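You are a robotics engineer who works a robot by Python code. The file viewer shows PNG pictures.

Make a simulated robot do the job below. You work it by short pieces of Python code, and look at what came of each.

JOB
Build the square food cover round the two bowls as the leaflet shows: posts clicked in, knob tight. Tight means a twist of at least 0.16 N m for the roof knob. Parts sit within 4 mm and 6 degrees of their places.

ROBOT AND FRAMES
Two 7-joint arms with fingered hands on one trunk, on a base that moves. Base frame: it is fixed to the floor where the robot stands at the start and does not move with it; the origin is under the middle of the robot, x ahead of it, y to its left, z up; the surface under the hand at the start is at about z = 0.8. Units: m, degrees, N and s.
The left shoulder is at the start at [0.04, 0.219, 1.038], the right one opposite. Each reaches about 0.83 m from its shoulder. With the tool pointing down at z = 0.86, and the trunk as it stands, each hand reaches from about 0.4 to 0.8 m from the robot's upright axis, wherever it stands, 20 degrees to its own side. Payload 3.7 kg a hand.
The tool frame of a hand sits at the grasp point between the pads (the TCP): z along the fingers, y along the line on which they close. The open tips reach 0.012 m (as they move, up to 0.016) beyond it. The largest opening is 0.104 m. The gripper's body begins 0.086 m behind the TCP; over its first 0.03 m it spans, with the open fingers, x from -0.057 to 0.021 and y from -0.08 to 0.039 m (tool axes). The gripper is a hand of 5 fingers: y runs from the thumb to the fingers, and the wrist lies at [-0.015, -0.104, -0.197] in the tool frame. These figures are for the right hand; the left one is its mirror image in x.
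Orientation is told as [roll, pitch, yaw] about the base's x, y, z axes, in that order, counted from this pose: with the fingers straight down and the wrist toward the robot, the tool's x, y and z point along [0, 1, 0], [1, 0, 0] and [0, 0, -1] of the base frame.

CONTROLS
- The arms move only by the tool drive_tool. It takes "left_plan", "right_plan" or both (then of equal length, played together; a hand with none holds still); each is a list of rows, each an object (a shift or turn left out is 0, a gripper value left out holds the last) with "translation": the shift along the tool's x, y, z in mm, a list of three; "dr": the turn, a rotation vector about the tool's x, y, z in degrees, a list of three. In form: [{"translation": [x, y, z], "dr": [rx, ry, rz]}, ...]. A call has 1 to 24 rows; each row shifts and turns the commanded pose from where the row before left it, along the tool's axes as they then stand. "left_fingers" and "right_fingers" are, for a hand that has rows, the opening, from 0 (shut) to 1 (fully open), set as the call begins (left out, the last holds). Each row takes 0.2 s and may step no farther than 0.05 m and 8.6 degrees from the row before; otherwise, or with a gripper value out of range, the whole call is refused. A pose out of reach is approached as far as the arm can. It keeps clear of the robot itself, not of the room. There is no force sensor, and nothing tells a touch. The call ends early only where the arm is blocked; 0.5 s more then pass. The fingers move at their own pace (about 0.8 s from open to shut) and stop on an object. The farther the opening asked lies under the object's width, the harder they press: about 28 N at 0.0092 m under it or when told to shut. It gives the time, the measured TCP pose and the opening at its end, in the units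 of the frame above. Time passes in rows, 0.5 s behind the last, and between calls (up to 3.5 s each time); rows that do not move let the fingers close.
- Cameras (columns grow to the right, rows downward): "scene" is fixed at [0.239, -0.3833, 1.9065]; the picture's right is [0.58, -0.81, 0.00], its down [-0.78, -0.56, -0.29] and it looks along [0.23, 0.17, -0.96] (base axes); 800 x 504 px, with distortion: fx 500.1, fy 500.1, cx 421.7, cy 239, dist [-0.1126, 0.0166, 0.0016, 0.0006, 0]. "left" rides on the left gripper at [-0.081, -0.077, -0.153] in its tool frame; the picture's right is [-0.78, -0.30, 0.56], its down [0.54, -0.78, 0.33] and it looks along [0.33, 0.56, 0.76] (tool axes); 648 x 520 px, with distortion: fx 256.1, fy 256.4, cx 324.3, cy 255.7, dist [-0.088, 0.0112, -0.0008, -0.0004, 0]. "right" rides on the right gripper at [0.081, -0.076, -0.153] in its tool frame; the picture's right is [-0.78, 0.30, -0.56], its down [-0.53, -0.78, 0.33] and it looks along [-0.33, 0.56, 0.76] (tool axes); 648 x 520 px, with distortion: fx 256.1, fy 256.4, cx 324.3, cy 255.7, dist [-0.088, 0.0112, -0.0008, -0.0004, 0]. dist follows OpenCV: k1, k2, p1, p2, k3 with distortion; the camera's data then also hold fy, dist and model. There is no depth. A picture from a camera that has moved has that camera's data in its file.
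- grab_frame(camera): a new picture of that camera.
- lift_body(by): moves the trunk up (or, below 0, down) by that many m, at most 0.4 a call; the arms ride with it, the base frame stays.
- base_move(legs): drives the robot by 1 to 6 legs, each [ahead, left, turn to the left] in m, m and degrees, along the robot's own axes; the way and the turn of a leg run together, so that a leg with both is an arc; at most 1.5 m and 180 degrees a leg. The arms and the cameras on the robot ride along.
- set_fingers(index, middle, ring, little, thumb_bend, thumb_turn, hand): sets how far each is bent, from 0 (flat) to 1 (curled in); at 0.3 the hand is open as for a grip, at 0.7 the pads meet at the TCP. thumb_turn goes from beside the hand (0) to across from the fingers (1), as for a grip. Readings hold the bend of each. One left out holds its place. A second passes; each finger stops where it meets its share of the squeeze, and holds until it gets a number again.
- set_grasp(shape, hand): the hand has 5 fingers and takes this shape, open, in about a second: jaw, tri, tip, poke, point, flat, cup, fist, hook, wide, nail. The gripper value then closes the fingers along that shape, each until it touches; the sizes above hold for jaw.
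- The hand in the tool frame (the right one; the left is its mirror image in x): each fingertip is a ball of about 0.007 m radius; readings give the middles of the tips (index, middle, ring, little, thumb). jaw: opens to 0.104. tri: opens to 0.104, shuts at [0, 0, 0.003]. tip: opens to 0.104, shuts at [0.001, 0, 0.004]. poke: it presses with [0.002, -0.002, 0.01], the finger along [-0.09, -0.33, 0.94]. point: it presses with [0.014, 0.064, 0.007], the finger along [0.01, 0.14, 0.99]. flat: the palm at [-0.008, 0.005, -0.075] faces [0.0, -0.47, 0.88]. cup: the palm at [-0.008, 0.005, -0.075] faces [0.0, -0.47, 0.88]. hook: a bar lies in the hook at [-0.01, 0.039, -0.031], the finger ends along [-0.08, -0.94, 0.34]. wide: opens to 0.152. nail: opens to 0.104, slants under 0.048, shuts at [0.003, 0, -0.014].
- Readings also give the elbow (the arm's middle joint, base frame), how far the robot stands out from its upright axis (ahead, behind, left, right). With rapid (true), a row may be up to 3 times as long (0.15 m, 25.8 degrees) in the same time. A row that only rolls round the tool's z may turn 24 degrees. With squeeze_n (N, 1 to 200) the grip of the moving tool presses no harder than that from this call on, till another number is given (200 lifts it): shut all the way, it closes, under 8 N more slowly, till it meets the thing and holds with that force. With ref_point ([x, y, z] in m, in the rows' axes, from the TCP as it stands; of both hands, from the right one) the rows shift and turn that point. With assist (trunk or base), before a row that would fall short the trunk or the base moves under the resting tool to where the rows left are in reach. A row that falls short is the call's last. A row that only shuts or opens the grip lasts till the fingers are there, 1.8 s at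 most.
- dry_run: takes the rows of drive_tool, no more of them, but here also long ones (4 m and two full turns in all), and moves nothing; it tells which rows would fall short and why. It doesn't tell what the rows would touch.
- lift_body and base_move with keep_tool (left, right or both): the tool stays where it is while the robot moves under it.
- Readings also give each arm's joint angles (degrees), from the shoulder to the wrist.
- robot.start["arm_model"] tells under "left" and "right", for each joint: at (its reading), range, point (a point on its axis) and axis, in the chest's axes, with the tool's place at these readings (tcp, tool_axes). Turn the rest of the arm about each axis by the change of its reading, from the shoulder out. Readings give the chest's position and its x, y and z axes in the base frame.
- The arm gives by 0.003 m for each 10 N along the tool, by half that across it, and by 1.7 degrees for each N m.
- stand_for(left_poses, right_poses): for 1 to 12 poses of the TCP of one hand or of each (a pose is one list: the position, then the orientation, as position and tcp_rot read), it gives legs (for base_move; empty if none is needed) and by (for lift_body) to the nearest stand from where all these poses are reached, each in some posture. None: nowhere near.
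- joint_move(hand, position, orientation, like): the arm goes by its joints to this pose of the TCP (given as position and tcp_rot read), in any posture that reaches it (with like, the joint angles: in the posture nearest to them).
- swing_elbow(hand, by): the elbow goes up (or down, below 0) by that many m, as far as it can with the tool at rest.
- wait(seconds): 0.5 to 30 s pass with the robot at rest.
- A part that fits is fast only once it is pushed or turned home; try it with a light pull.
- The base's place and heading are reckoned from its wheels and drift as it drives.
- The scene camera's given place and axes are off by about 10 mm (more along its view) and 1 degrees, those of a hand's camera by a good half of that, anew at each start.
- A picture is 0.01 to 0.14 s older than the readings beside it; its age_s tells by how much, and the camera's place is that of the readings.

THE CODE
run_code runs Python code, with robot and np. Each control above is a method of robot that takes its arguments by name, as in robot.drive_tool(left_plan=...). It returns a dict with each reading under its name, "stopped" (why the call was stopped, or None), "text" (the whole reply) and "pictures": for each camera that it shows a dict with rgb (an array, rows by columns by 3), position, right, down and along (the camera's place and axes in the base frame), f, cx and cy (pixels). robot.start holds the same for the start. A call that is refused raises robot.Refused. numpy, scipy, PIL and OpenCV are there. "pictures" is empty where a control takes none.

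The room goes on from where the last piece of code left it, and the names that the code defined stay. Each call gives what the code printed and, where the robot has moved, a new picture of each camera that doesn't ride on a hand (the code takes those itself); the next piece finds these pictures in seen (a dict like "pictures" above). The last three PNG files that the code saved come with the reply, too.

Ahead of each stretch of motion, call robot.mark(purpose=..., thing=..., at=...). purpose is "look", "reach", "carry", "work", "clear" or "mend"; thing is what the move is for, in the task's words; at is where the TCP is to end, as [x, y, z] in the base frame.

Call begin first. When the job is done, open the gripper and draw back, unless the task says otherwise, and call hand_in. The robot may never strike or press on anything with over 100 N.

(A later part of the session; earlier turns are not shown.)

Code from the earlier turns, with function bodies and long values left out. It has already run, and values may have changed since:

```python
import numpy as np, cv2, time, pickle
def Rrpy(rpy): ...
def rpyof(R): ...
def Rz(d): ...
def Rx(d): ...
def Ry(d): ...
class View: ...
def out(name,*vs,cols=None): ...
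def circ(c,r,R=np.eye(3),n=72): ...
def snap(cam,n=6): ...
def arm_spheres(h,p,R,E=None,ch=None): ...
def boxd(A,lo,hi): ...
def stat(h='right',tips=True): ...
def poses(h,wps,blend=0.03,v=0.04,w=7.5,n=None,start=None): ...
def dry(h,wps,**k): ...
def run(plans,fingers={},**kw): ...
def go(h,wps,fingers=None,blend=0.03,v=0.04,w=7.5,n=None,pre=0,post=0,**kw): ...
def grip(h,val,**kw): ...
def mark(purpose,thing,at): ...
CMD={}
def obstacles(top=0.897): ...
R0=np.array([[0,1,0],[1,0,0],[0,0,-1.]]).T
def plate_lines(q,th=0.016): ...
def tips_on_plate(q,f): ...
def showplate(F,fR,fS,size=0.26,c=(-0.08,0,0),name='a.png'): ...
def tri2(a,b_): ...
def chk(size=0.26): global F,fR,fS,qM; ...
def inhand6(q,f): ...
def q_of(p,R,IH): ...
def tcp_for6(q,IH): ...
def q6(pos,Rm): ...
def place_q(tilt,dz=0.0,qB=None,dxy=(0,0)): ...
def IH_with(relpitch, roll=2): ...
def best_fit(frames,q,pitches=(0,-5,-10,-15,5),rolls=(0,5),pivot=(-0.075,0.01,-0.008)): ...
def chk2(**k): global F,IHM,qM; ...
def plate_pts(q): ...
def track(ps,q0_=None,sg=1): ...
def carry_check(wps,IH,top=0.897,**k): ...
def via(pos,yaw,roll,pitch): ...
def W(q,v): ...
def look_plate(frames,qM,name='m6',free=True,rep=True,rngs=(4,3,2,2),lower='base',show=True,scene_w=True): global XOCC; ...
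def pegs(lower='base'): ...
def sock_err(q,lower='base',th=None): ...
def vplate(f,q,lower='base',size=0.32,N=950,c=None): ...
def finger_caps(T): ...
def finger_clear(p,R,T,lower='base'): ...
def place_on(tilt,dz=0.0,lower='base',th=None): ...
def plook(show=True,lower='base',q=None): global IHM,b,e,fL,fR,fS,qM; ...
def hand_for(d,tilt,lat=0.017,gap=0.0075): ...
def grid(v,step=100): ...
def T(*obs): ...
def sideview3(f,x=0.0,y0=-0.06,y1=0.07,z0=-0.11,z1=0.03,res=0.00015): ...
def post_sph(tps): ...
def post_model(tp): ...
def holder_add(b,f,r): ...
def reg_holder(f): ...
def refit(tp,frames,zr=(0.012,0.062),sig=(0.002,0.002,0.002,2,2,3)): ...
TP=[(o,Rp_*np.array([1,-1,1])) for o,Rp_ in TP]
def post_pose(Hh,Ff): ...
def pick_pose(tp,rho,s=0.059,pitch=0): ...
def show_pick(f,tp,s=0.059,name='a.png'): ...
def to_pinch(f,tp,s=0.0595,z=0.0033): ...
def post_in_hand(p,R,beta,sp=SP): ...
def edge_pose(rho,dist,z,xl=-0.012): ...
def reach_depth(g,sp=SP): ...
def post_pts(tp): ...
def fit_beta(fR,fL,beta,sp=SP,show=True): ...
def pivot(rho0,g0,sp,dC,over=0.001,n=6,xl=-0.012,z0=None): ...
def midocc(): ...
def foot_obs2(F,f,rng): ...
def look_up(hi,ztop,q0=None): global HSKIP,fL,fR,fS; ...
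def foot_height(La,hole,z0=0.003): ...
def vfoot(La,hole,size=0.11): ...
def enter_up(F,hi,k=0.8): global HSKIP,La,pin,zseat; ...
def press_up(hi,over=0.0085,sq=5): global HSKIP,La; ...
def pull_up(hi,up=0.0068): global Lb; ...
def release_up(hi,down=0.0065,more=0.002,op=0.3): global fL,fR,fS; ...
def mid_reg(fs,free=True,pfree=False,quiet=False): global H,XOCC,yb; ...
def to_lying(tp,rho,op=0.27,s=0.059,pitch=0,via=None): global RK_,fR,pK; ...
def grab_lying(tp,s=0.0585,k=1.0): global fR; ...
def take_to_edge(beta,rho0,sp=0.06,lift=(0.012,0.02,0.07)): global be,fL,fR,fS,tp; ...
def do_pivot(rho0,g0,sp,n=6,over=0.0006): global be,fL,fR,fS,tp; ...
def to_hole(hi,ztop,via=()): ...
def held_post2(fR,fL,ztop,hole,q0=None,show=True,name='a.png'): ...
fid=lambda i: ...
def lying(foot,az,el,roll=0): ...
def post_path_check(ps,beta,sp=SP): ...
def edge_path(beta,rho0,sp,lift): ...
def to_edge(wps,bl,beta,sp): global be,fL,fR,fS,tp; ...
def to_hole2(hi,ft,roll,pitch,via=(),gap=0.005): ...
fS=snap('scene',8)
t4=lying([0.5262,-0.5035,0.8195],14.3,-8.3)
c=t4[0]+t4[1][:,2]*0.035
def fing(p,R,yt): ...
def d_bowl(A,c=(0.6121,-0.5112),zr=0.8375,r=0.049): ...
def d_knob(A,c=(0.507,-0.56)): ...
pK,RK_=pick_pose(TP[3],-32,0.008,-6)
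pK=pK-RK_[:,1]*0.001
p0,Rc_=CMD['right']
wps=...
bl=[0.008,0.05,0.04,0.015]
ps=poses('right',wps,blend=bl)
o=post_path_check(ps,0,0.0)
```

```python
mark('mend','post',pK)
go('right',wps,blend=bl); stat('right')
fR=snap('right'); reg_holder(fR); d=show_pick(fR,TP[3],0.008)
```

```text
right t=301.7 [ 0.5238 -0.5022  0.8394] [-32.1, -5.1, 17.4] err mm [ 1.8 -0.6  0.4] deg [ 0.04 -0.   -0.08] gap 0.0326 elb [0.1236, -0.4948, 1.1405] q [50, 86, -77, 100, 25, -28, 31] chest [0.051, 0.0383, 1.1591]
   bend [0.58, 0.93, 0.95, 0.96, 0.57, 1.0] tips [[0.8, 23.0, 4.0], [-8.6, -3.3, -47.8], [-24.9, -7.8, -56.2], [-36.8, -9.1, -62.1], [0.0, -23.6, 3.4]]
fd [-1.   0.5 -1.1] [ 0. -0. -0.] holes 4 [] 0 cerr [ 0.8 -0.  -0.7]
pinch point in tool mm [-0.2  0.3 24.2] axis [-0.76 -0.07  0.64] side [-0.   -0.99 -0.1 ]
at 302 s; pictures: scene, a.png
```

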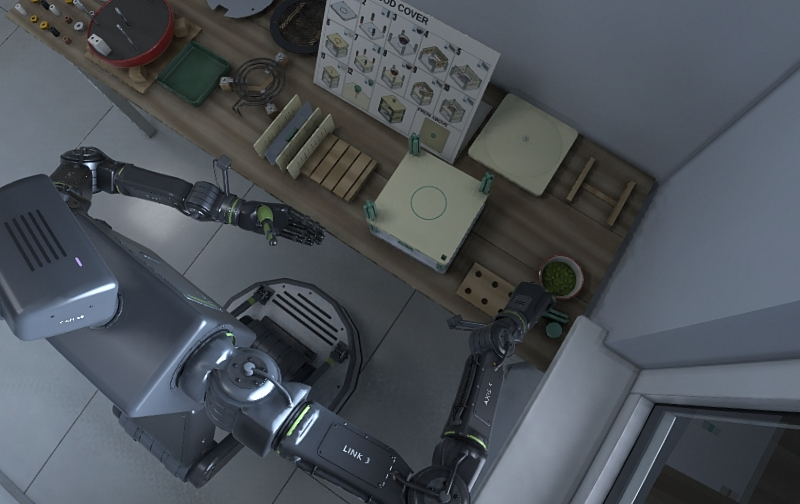

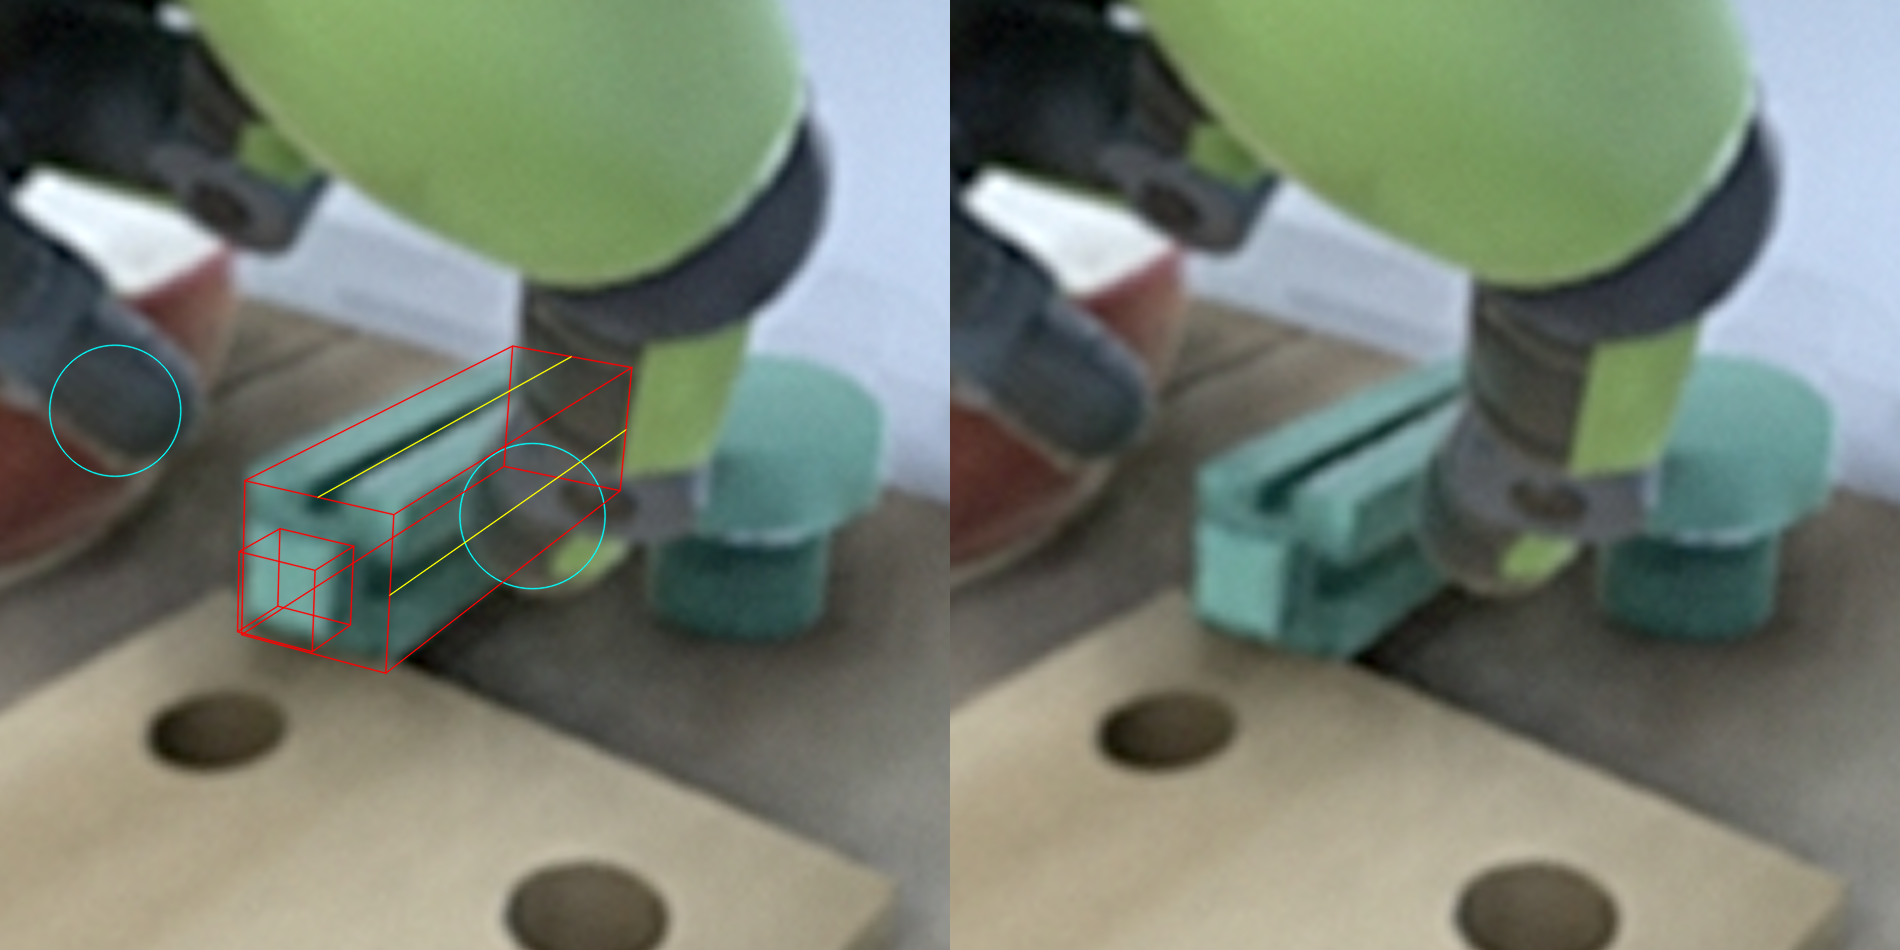

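```python
TP[3]=(TP[3][0]+TP[3][1][:,2]*0.0025,TP[3][1])
tg=to_pinch(fR,TP[3],0.007)-RK_[:,1]*0.0012; print(tg)
As=[fing(tg-RK_[:,2]*t,RK_,17) for t in np.linspace(0,0.02,9)]; print('bowl',[round(1000*d_bowl(A),1) for A in As])
mark('mend','post',tg)
go('right',[(tg-RK_[:,2]*0.006,RK_,0.006),(tg,RK_,0.004)],blend=0.002,fingers=0.18); stat('right')
fR=snap('right'); reg_holder(fR); d=show_pick(fR,TP[3],0.007)
```

```text
[ 0.527  -0.5134  0.8213]
bowl [np.float64(3.7), np.float64(4.4), np.float64(5.1), np.float64(5.9), np.float64(6.6), np.float64(7.7), np.float64(9.0), np.float64(10.5), np.float64(12.2)]
right t=303.1 [ 0.5254 -0.5133  0.8227] [-32.1, -5.2, 17.5] err mm [-1.6  0.1  1.4] deg [ 0.07 -0.1   0.02] gap 0.0177 elb [0.1311, -0.495, 1.1308] q [48, 85, -78, 95, 23, -24, 33] chest [0.0509, 0.0386, 1.1591]
   bend [0.65, 0.96, 0.98, 0.99, 0.63, 1.0] tips [[1.0, 14.0, 4.1], [-9.1, -4.4, -51.7], [-24.8, -6.7, -59.3], [-35.8, -7.2, -64.9], [-0.5, -14.9, 2.5]]
fd [-2.   0.7 -1.6] [ 0.02 -0.01 -0.03] holes 3 [] 0 cerr [-3.6  0.9 -0.2]
pinch point in tool mm [-1.4  4.5  5.2] axis [-0.76 -0.07  0.64] side [-0.   -0.99 -0.11]
at 303 s; pictures: scene, a.png
```

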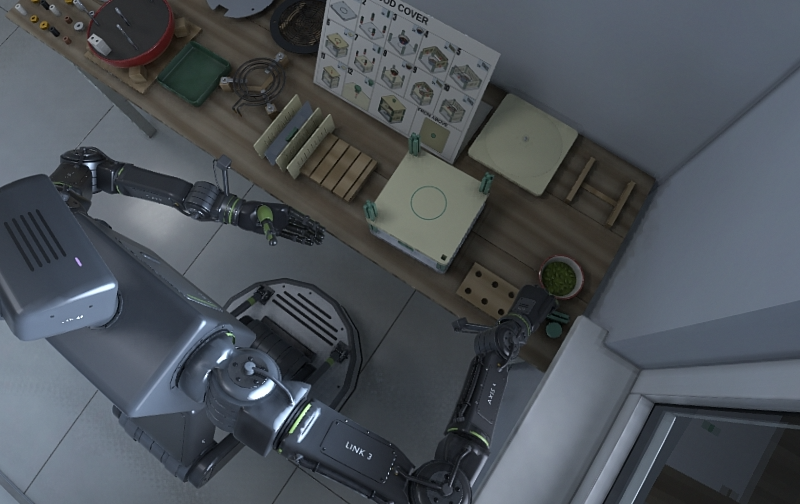

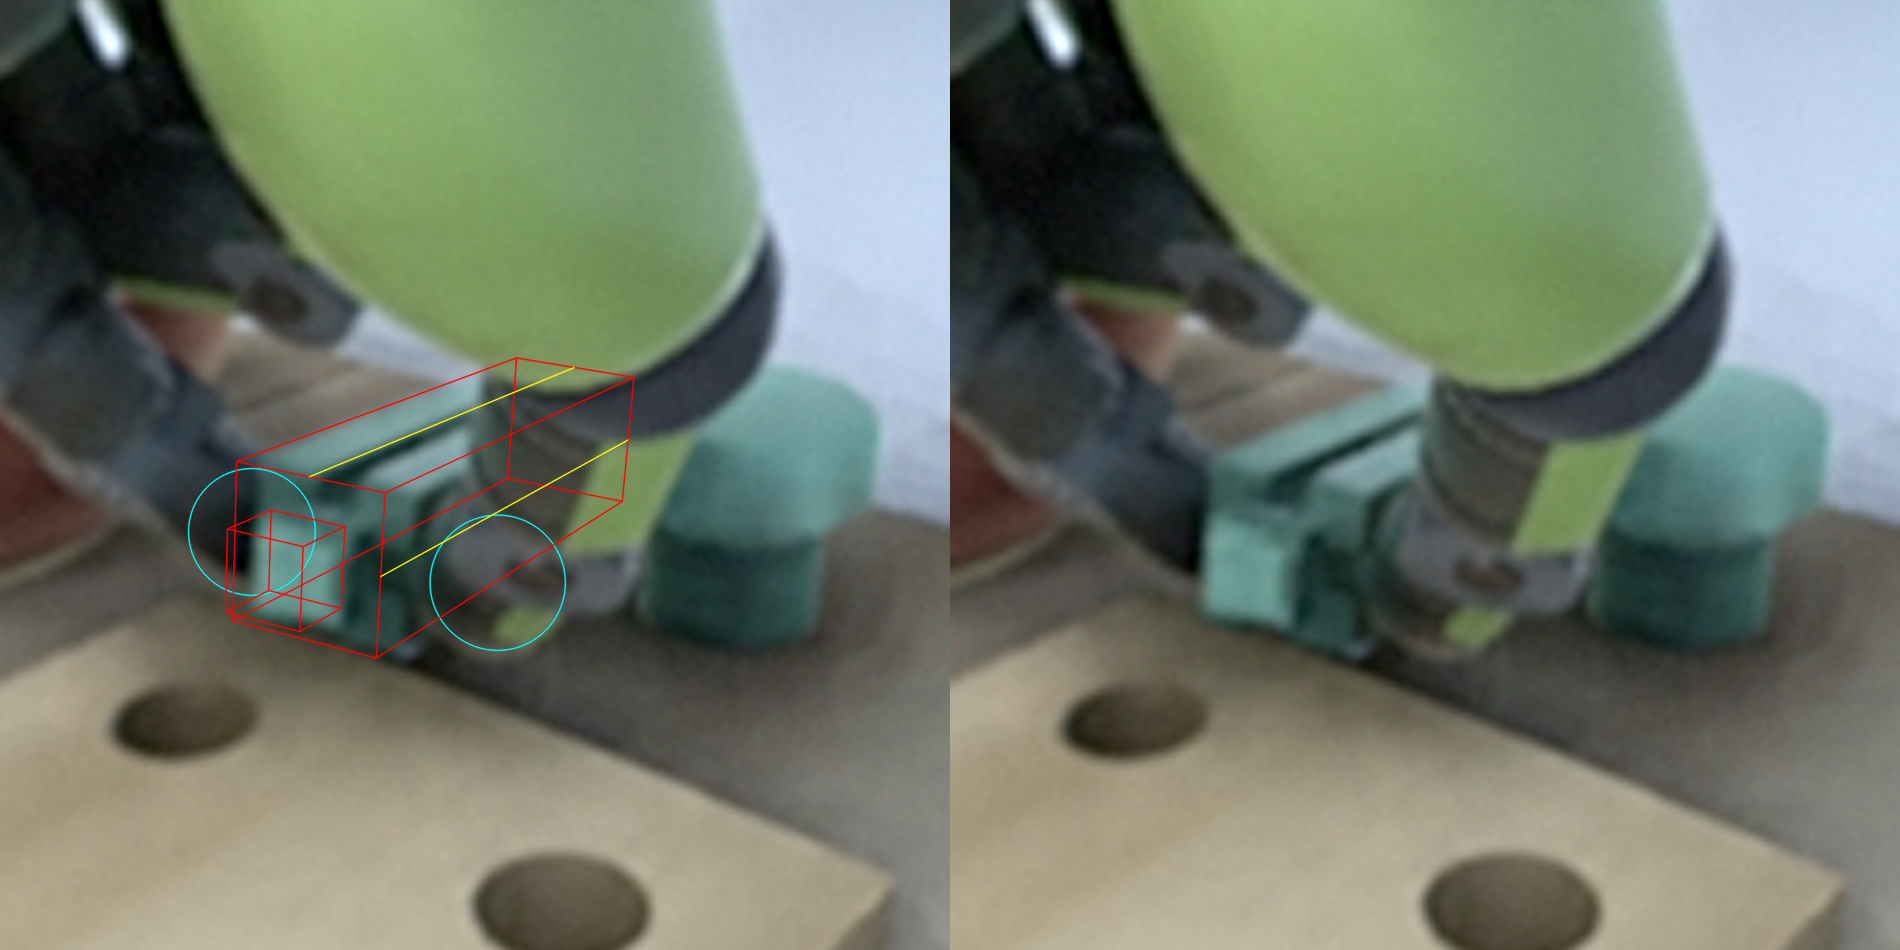

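```python
p0,Rc_=CMD['right']
RL=Rz(4.6)@Rx(-14)@R0; pL=np.array([0.505,-0.392,0.8195])-RL@[0,0,0.003]
wps=[(p0+[-0.002,0.006,0.016],Rc_,0.008),(np.array([0.510,-0.438,0.838]),Rz(8)@Rx(-29)@Ry(-3)@R0,0.025),(pL+[0,-0.004,0.004],RL,0.015),(pL,RL,0.005)]; bl=[0.006,0.015,0.002]
ps=poses('right',wps,blend=bl); o=post_path_check(ps,0,0.0); print((o[:,2:]*1000).round(0).T)
dry('right',wps,blend=bl)
for rho in (5,10,15):
    tq=lying([0.5045,-0.386,0.819],4.6,0); p,R=pick_pose(tq,rho); print(rho,p,'sill %.3f'%boxd(arm_spheres('right',p,R),*obstacles()['sill']))
```

```text
10 rows; min clearance post-tower 0.071 post-holder 0.001 hand-tower 0.046 hand-posts 0.133 sill 0.049 left 0.205
[[ 88.  88.  76.  59.  48.  46.  48.  49.  49.  47.]
 [209. 206. 195. 177. 161. 151. 144. 138. 135. 133.]
 [ 49.  52.  65.  88. 111. 124. 131. 138. 142. 144.]
 [304. 301. 285. 258. 231. 218. 214. 211. 208. 205.]]
dry 10 every row is in reach
5 [ 0.5093 -0.4451  0.822 ] sill 0.028
10 [ 0.5093 -0.4453  0.822 ] sill 0.011
15 [ 0.5093 -0.4456  0.8219] sill -0.006
at 303 s; pictures: scene
```

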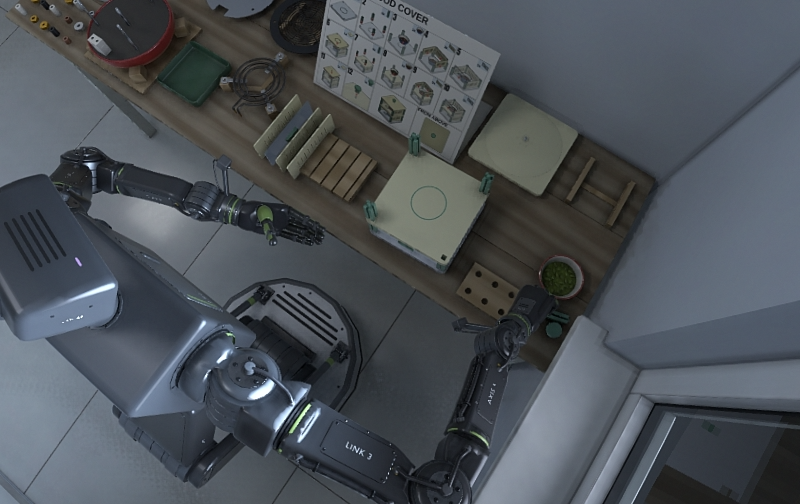

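```python
grip('right',0.125,squeeze_n=5); stat('right')
p0,Rc_=CMD['right']
RL=Rz(4.6)@Rx(-11)@R0; pL=np.array([0.505,-0.380,0.8195])-RL@[0,0,0.003]
wps=[(p0+[-0.002,0.006,0.016],Rc_,0.008),(np.array([0.510,-0.436,0.838]),Rz(8)@Rx(-29)@Ry(-3)@R0,0.025),(pL+[0,-0.004,0.004],RL,0.015),(pL,RL,0.005)]; bl=[0.006,0.015,0.002]
o=post_path_check(poses('right',wps,blend=bl),0,0.0); assert o[:,2:].min()>0.02
mark('mend','post',pL); go('right',wps,blend=bl); stat('right')
fR=snap('right'); reg_holder(fR)
t4=lying([0.5045,-0.374,0.819],4.6,0); d=show_pick(fR,t4,0.006)
```

```text
right t=303.6 [ 0.5252 -0.5134  0.8229] [-32.2, -5.2, 17.5] err mm [-1.8  0.   1.6] deg [-0.02 -0.13  0.01] gap 0.0158 elb [0.1311, -0.495, 1.1308] q [48, 85, -78, 95, 23, -25, 33] chest [0.0508, 0.0387, 1.1591]
   bend [0.64, 0.97, 0.99, 1.0, 0.64, 1.0] tips [[1.0, 14.0, 4.1], [-9.3, -3.5, -53.9], [-24.8, -6.3, -61.2], [-36.4, -6.3, -67.2], [0.0, -14.7, 2.0]]
11 rows; min clearance post-tower 0.063 post-holder 0.001 hand-tower 0.043 hand-posts 0.126 sill 0.048 left 0.203
right t=306.1 [ 0.5055 -0.3793  0.8239] [-11.0, -0.1, 4.8] err mm [0.5 0.1 1.5] deg [ 0.01 -0.1   0.2 ] gap 0.0163 elb [0.1523, -0.4889, 1.1251] q [53, 80, -76, 109, 42, -45, 42] chest [0.0516, 0.0377, 1.1613]
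   bend [0.64, 0.97, 0.99, 1.0, 0.64, 1.0] tips [[0.5, 14.0, 3.2], [-9.3, -3.5, -53.9], [-24.8, -6.3, -61.2], [-36.4, -6.3, -67.2], [0.0, -14.7, 2.0]]
fd [0.8 0.6 0.4] [ 0.07  0.03 -0.07] holes 2 [(3, np.float64(10.3))] 0 cerr [1.3 0.7 1.9]
pinch point in tool mm [-0.1 -1.4  5.4] axis [-0.98 -0.    0.19] side [ 0. -1. -0.]
at 306 s; pictures: scene, a.png
```

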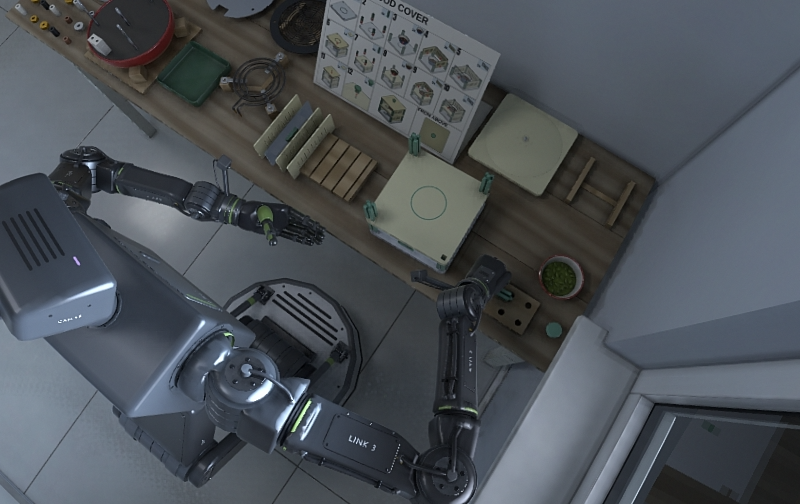

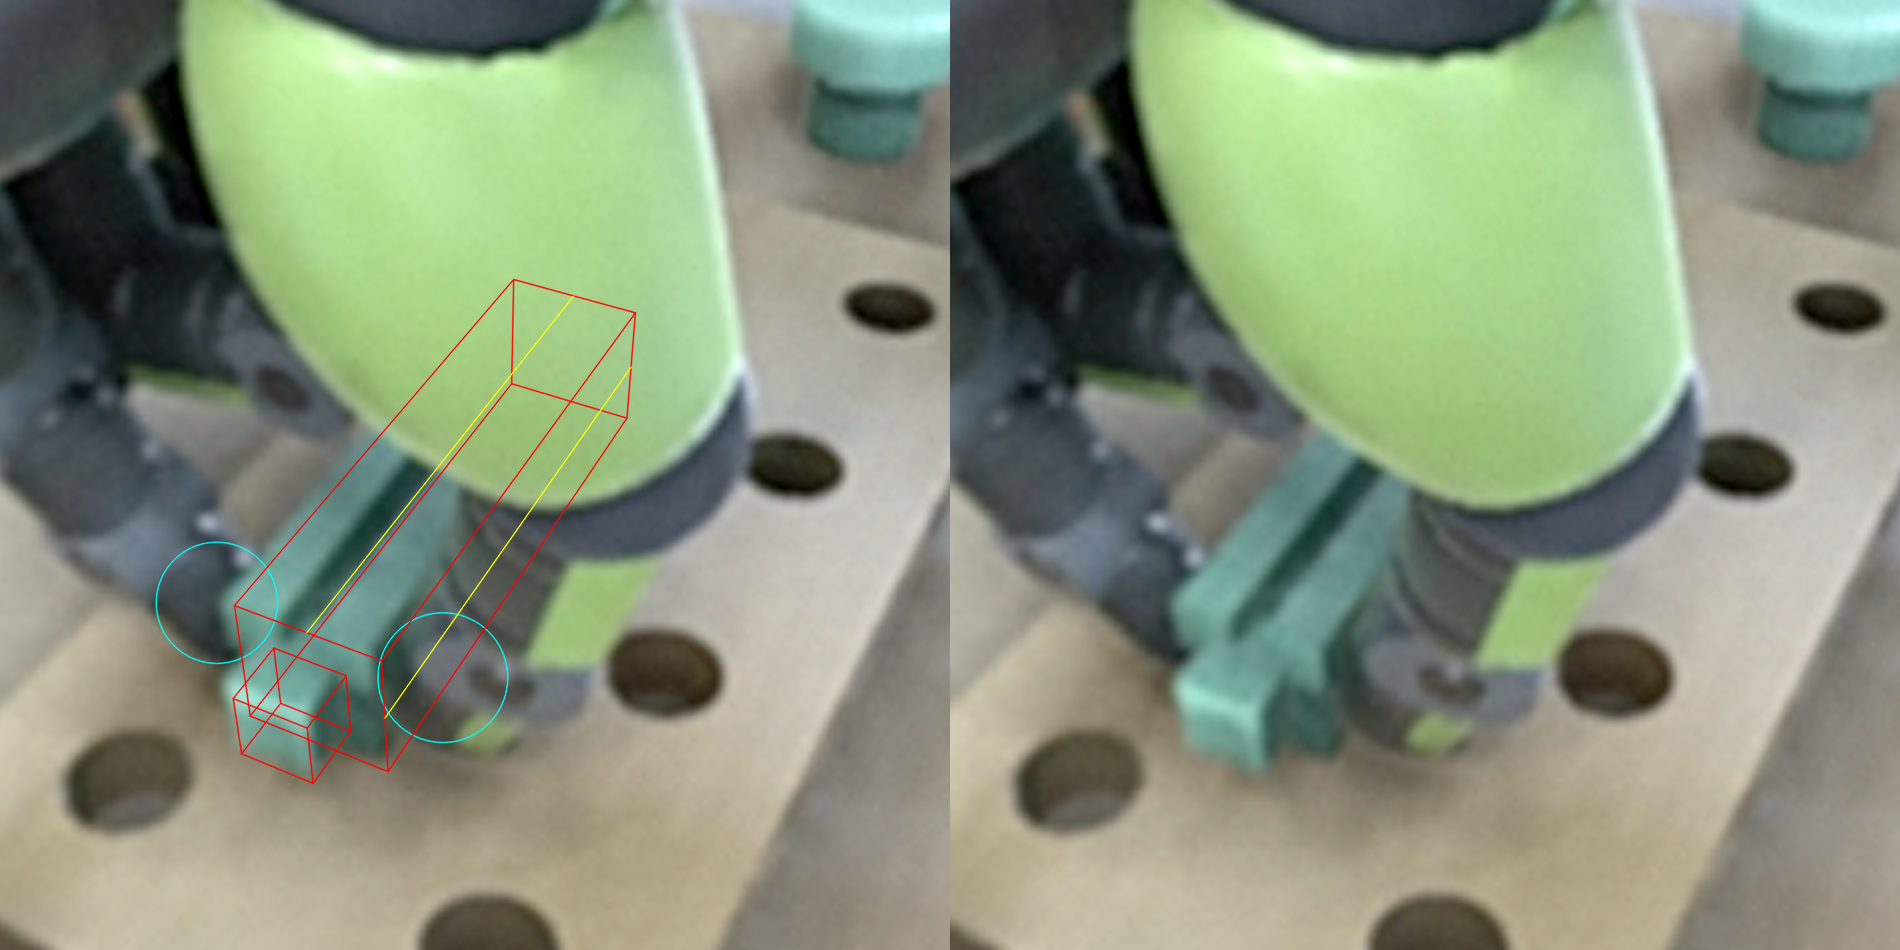

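```python
TP[3]=lying([0.5055,-0.3745,0.819],4.8,0); pK,RK_=pick_pose(TP[3],11,0.0585); p0,Rc_=CMD['right']
wps=[(p0+[0,0,-0.001],Rc_,0.004),(p0+[0,-0.004,0.018],Rc_,0.012),(pK-RK_[:,2]*0.019,RK_,0.018)]; bl=[0.0,0.008]
ps=poses('right',wps,blend=bl); o=post_path_check(ps,0,0.0); assert o[:,2:].min()>0.012
mark('reach','post',pK); go('right',wps,blend=bl,fingers=0.29); stat('right')
fR=snap('right'); reg_holder(fR); fS=snap('scene',4); d=show_pick(fR,TP[3],0.0585)
```

```text
6 rows; min clearance post-tower 0.064 post-holder 0.004 hand-tower 0.044 hand-posts 0.124 sill 0.024 left 0.205
right t=307.9 [ 0.5094 -0.4377  0.8423] [10.9, -0.1, 4.8] err mm [-1.3 -0.7  1.7] deg [-0.09 -0.11 -0.  ] gap 0.0306 elb [0.1368, -0.4919, 1.1378] q [53, 84, -74, 88, 105, -33, -9] chest [0.0519, 0.0374, 1.1613]
   bend [0.57, 0.93, 0.95, 0.96, 0.58, 1.0] tips [[0.3, 23.4, 3.5], [-9.1, -4.2, -46.1], [-25.1, -6.9, -54.3], [-36.3, -8.5, -61.8], [-0.5, -23.3, 2.7]]
fd [0.1 1.4 0.2] [ 0.01  0.   -0.01] holes 2 [] 0 cerr [-1.2  0.7  1.9]
pinch point in tool mm [-1.1  1.1 23.7] axis [-0.98  0.   -0.19] side [ 0. -1. -0.]
at 308 s; pictures: scene, a.png
```

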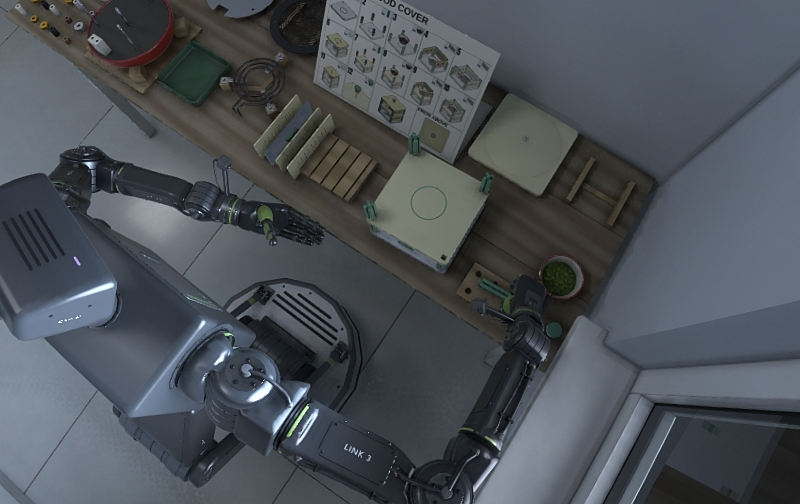

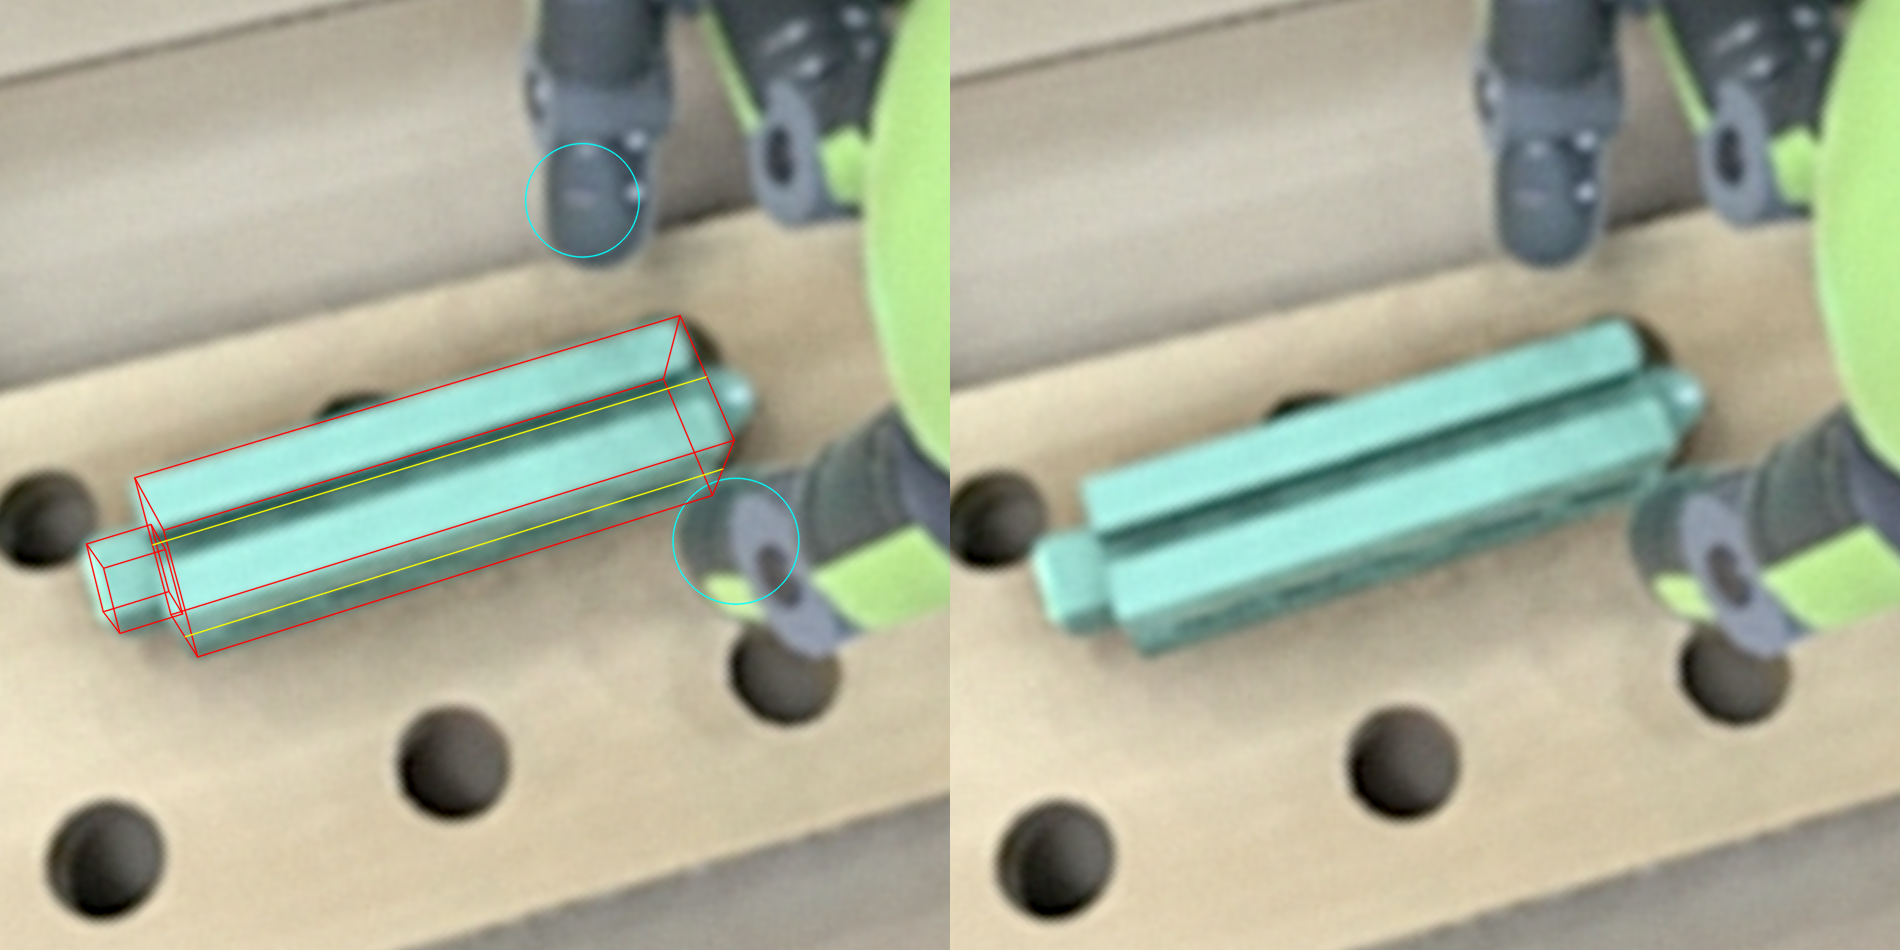

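```python
TP[3]=lying([0.5058,-0.3740,0.819],4.6,0)
d=grab_lying(TP[3],0.057)
```

```text
right t=309.2 [ 0.5118 -0.4325  0.825 ] [10.9, 0.0, 4.6] err mm [-0.5 -0.4  4.6] deg [-0.1  -0.01 -0.2 ] gap 0.0313 elb [0.1406, -0.4911, 1.1291] q [52, 82, -75, 87, 104, -31, -9] chest [0.0513, 0.0377, 1.1613]
fd [-0.9  0.5  0. ] [0. 0. 0.] holes 2 [] 0 cerr [-1.4  0.   4.7]
pinch point in tool mm [ 0.1 -0.4  6.2] axis [-0.98 -0.   -0.19] side [ 0. -1.  0.]
at 309 s; pictures: scene, a.png
```

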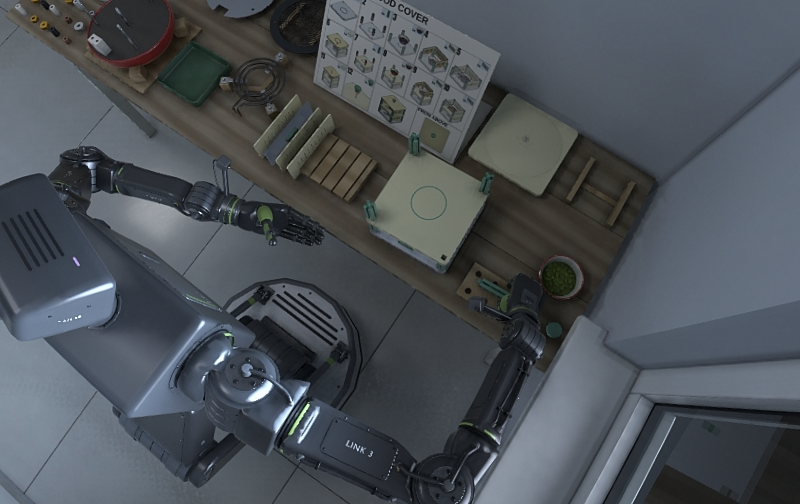

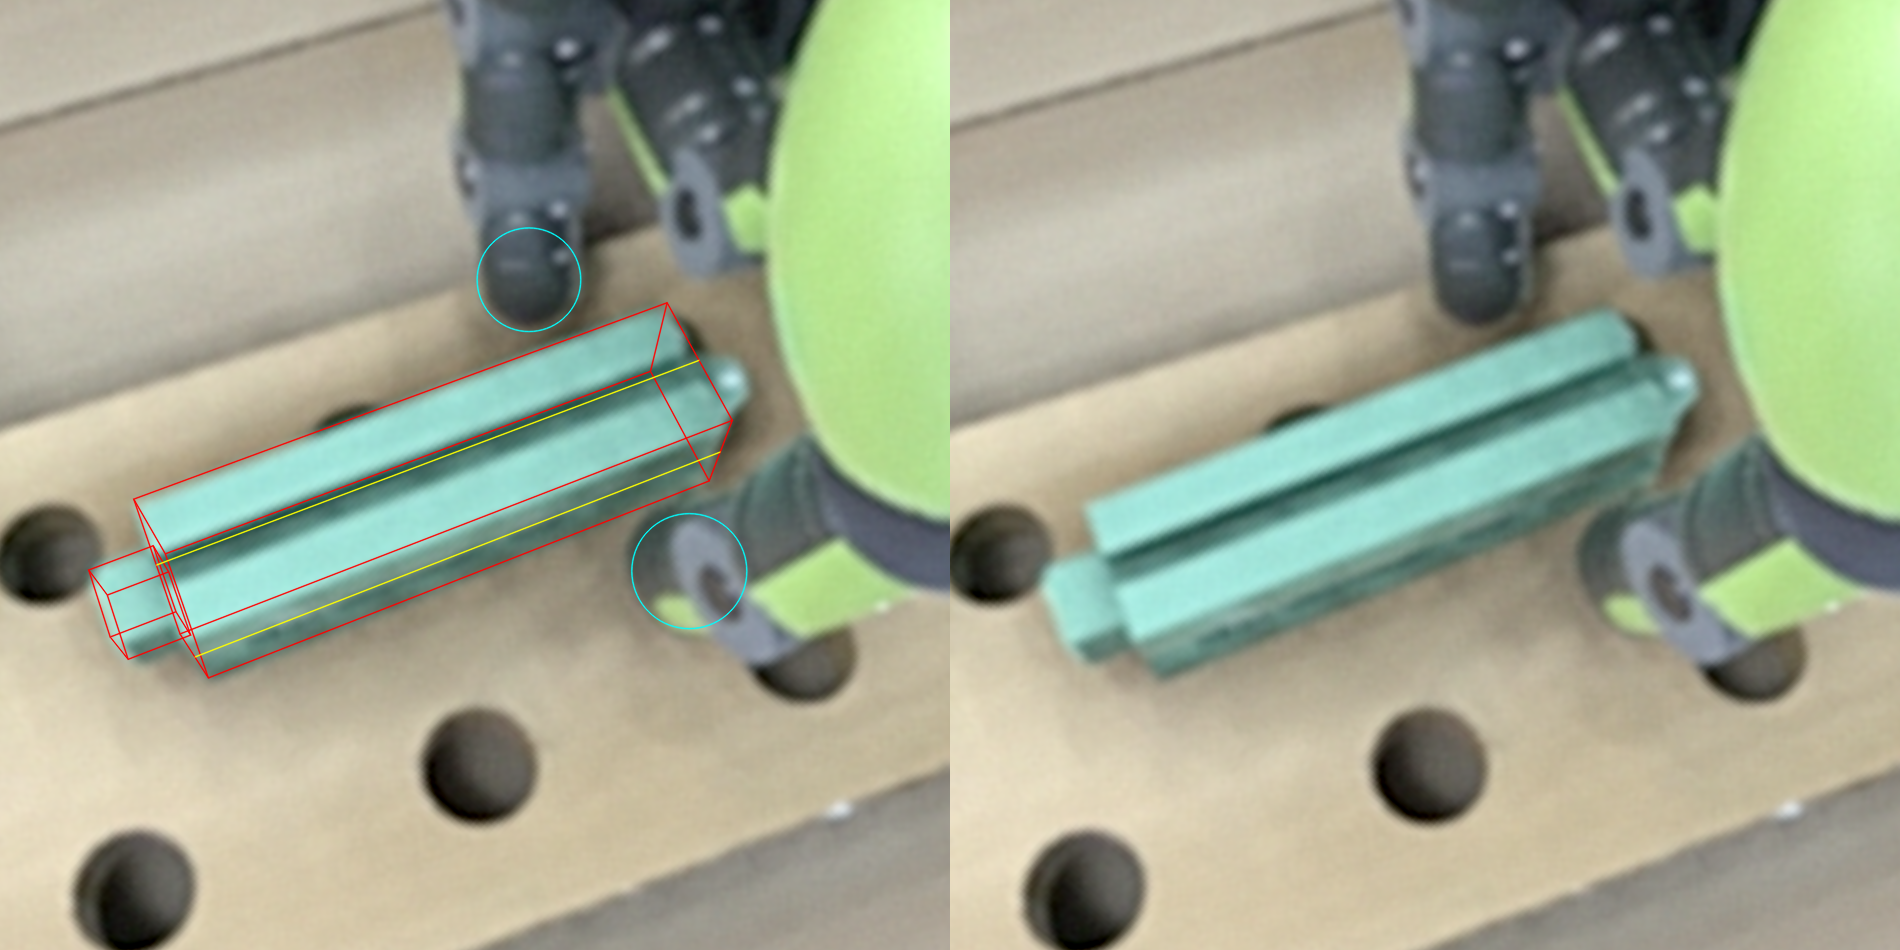

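```python
p0,Rc_=CMD['right']
run({'right':[(p0+[0,0,0.002],Rc_)]*3},{'right':0.125},squeeze_n=5); stat('right')
fR=snap('right'); reg_holder(fR); d=show_pick(fR,TP[3],0.057)
wps,bl=edge_path(79,-35,0.058,np.array([0.012,0.02,0.07]))
```

```text
right t=310.3 [ 0.5115 -0.4308  0.824 ] [10.9, 0.0, 4.7] err mm [-0.8  1.3  1.6] deg [-0.1  -0.01 -0.1 ] gap 0.0159 elb [0.1414, -0.4911, 1.1295] q [52, 82, -75, 87, 103, -31, -8] chest [0.0519, 0.0374, 1.1613]
   bend [0.65, 0.95, 0.97, 0.97, 0.63, 1.0] tips [[1.5, 13.3, 4.3], [-7.6, -3.0, -50.0], [-24.6, -7.4, -58.3], [-35.9, -8.1, -64.4], [0.0, -15.3, 1.9]]
fd [ 0.1 -0.7 -0.2] [-0.   -0.    0.01] holes 2 [] 0 cerr [-0.7  0.5  1.4]
pinch point in tool mm [-0.1 -1.1  4.8] axis [-0.98 -0.   -0.19] side [ 0. -1.  0.]
12 rows; min clearance post-tower 0.005 post-holder 0.005 hand-tower 0.048 hand-posts 0.042 sill 0.022 left 0.175
[[ 70.  69.  66.  59.  51.  44.  36.  28.  22.  16.   9.   5.]
 [  5.  13.  25.  42.  57.  62.  66.  69.  73.  76.  77.  77.]
 [109. 114. 117. 112. 102.  91.  81.  71.  64.  57.  51.  48.]
 [168. 165. 156. 143. 129. 116. 100.  84.  68.  51.  45.  42.]
 [ 22.  26.  44.  77. 102. 123. 146. 168. 184. 196. 203. 207.]
 [323. 325. 319. 307. 293. 270. 245. 222. 201. 182. 178. 175.]]
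at 310 s; pictures: scene, a.png
```

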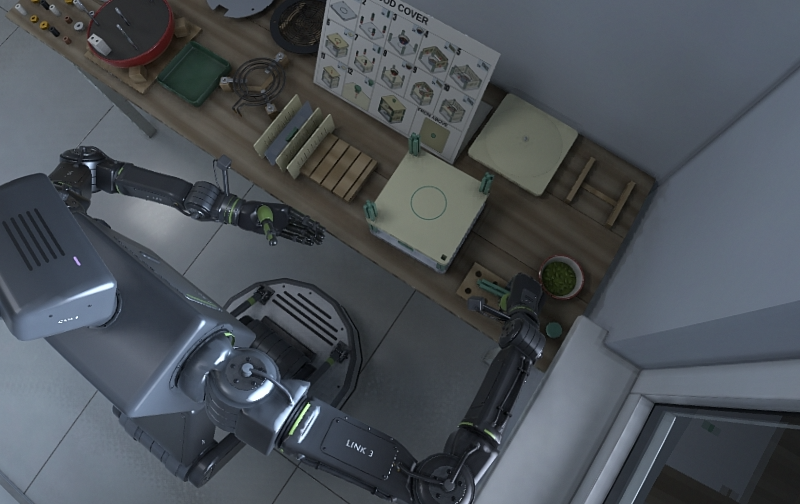

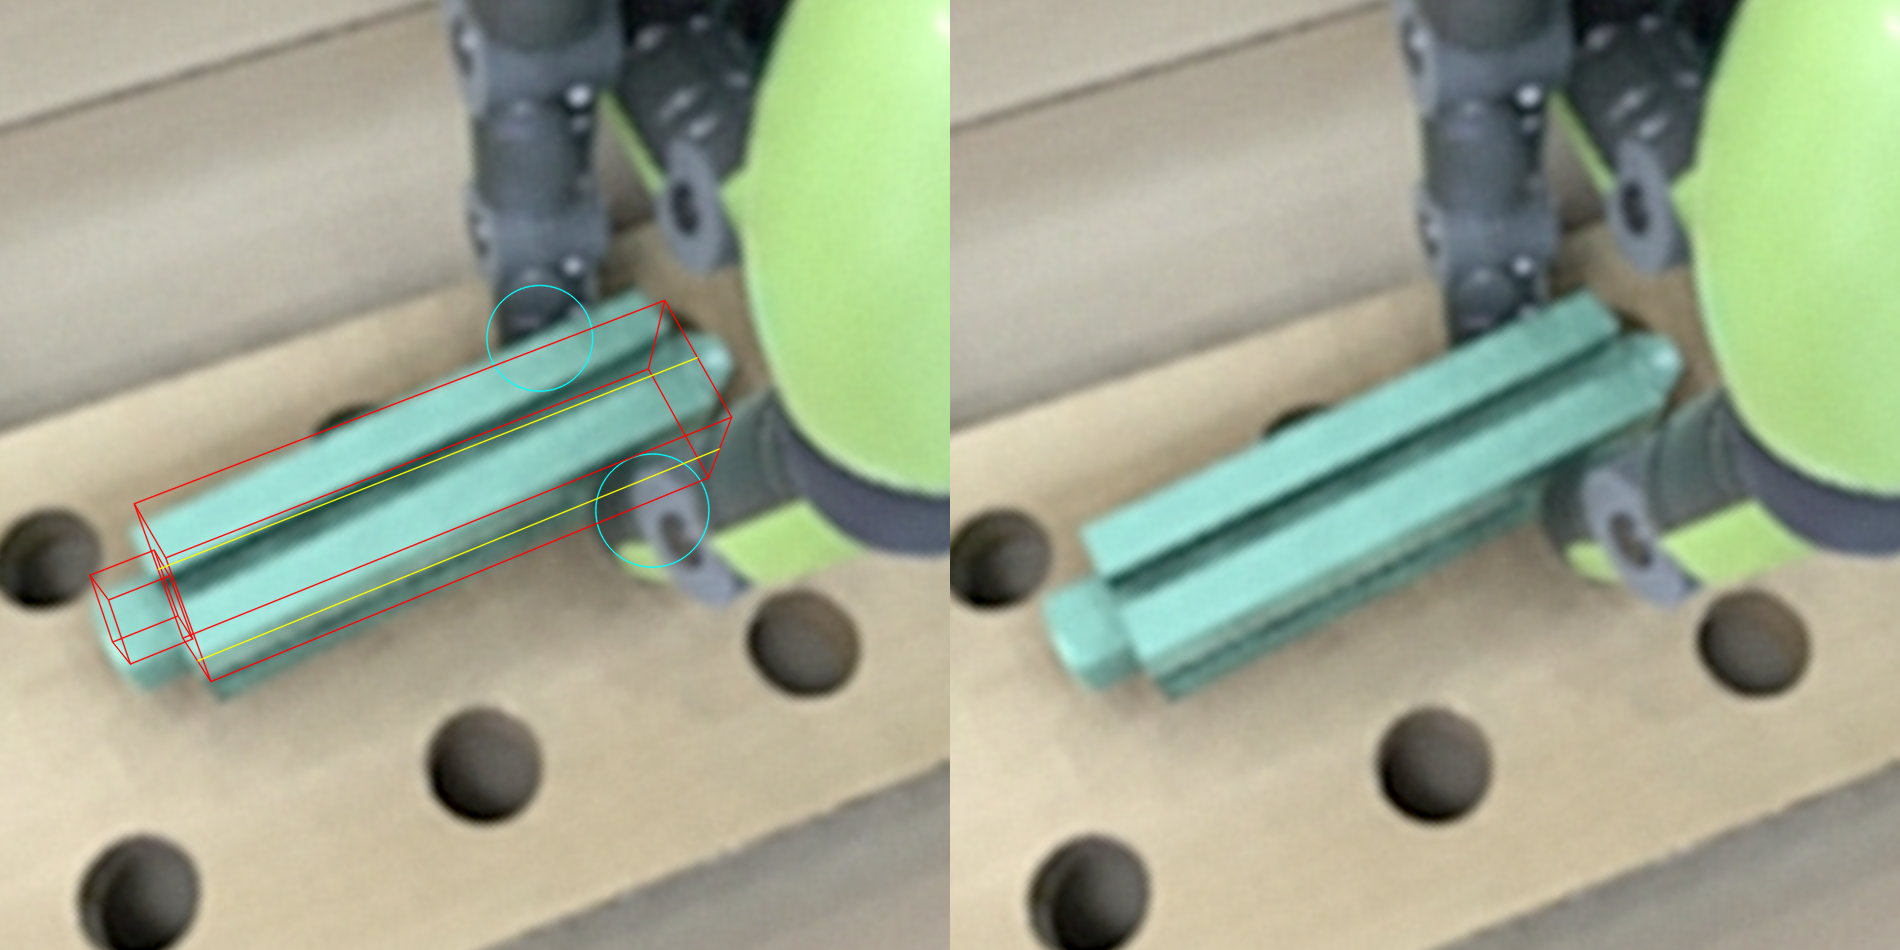

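```python
wps,bl=edge_path(79,-35,0.059,np.array([0.012,0.02,0.07]))
to_edge(wps,bl,79,0.059)
```

```text
12 rows; min clearance post-tower 0.005 post-holder 0.005 hand-tower 0.049 hand-posts 0.042 sill 0.022 left 0.176
[[ 69.  68.  65.  58.  50.  43.  35.  28.  22.  16.   9.   5.]
 [  5.  13.  25.  42.  57.  62.  66.  69.  73.  76.  77.  77.]
 [109. 114. 117. 112. 102.  92.  81.  72.  64.  58.  52.  49.]
 [168. 165. 156. 143. 129. 116. 100.  84.  68.  52.  46.  42.]
 [ 22.  26.  44.  77. 102. 123. 146. 167. 183. 195. 202. 206.]
 [323. 325. 319. 307. 293. 270. 246. 223. 202. 183. 178. 176.]]
right t=313.9 [ 0.565  -0.3425  0.9424] [-34.9, 0.2, 4.8] err mm [0.3 0.4 1.4] deg [0.08 0.21 0.1 ] gap 0.0137 elb [0.2397, -0.4534, 1.1163] q [70, 64, -75, 113, 32, -83, 34] chest [0.0515, 0.0387, 1.1648]
   bend [0.64, 0.97, 0.98, 0.99, 0.63, 1.0] tips [[1.5, 13.3, 4.3], [-7.9, -2.9, -52.7], [-23.8, -7.2, -60.1], [-36.3, -8.3, -65.9], [0.9, -16.4, 3.3]]
mid [ 0.563  -0.1889  0.9042  4.5828] moved [-0.1 -0.1  0.  -0.1] base-mid [-0.   1.4 -0.  -0.2] right fd [-0.4  0.7 -1.2] left fd [ 0.6 -0.1 -0. ]
cerr [-0.1  1.1  0.2]
shift lead,side mm [-2.4  1.3] rot [ 3.   3.4 -7.3] sd [1.37 0.56]
   r367g+1+0 n14 -0.03±0.05 | r367g+0+1 n14 0.02±0.08 | r367s+1 n11 -0.04±0.16 | r367s-1 n14 0.06±0.16 | l368s-1 n12 -0.09±0.18
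beta 72.6 side tilt 3.0 pinch off axis mm [ 2.  -0.6 59.1]
at 314 s; pictures: scene, a.png
```

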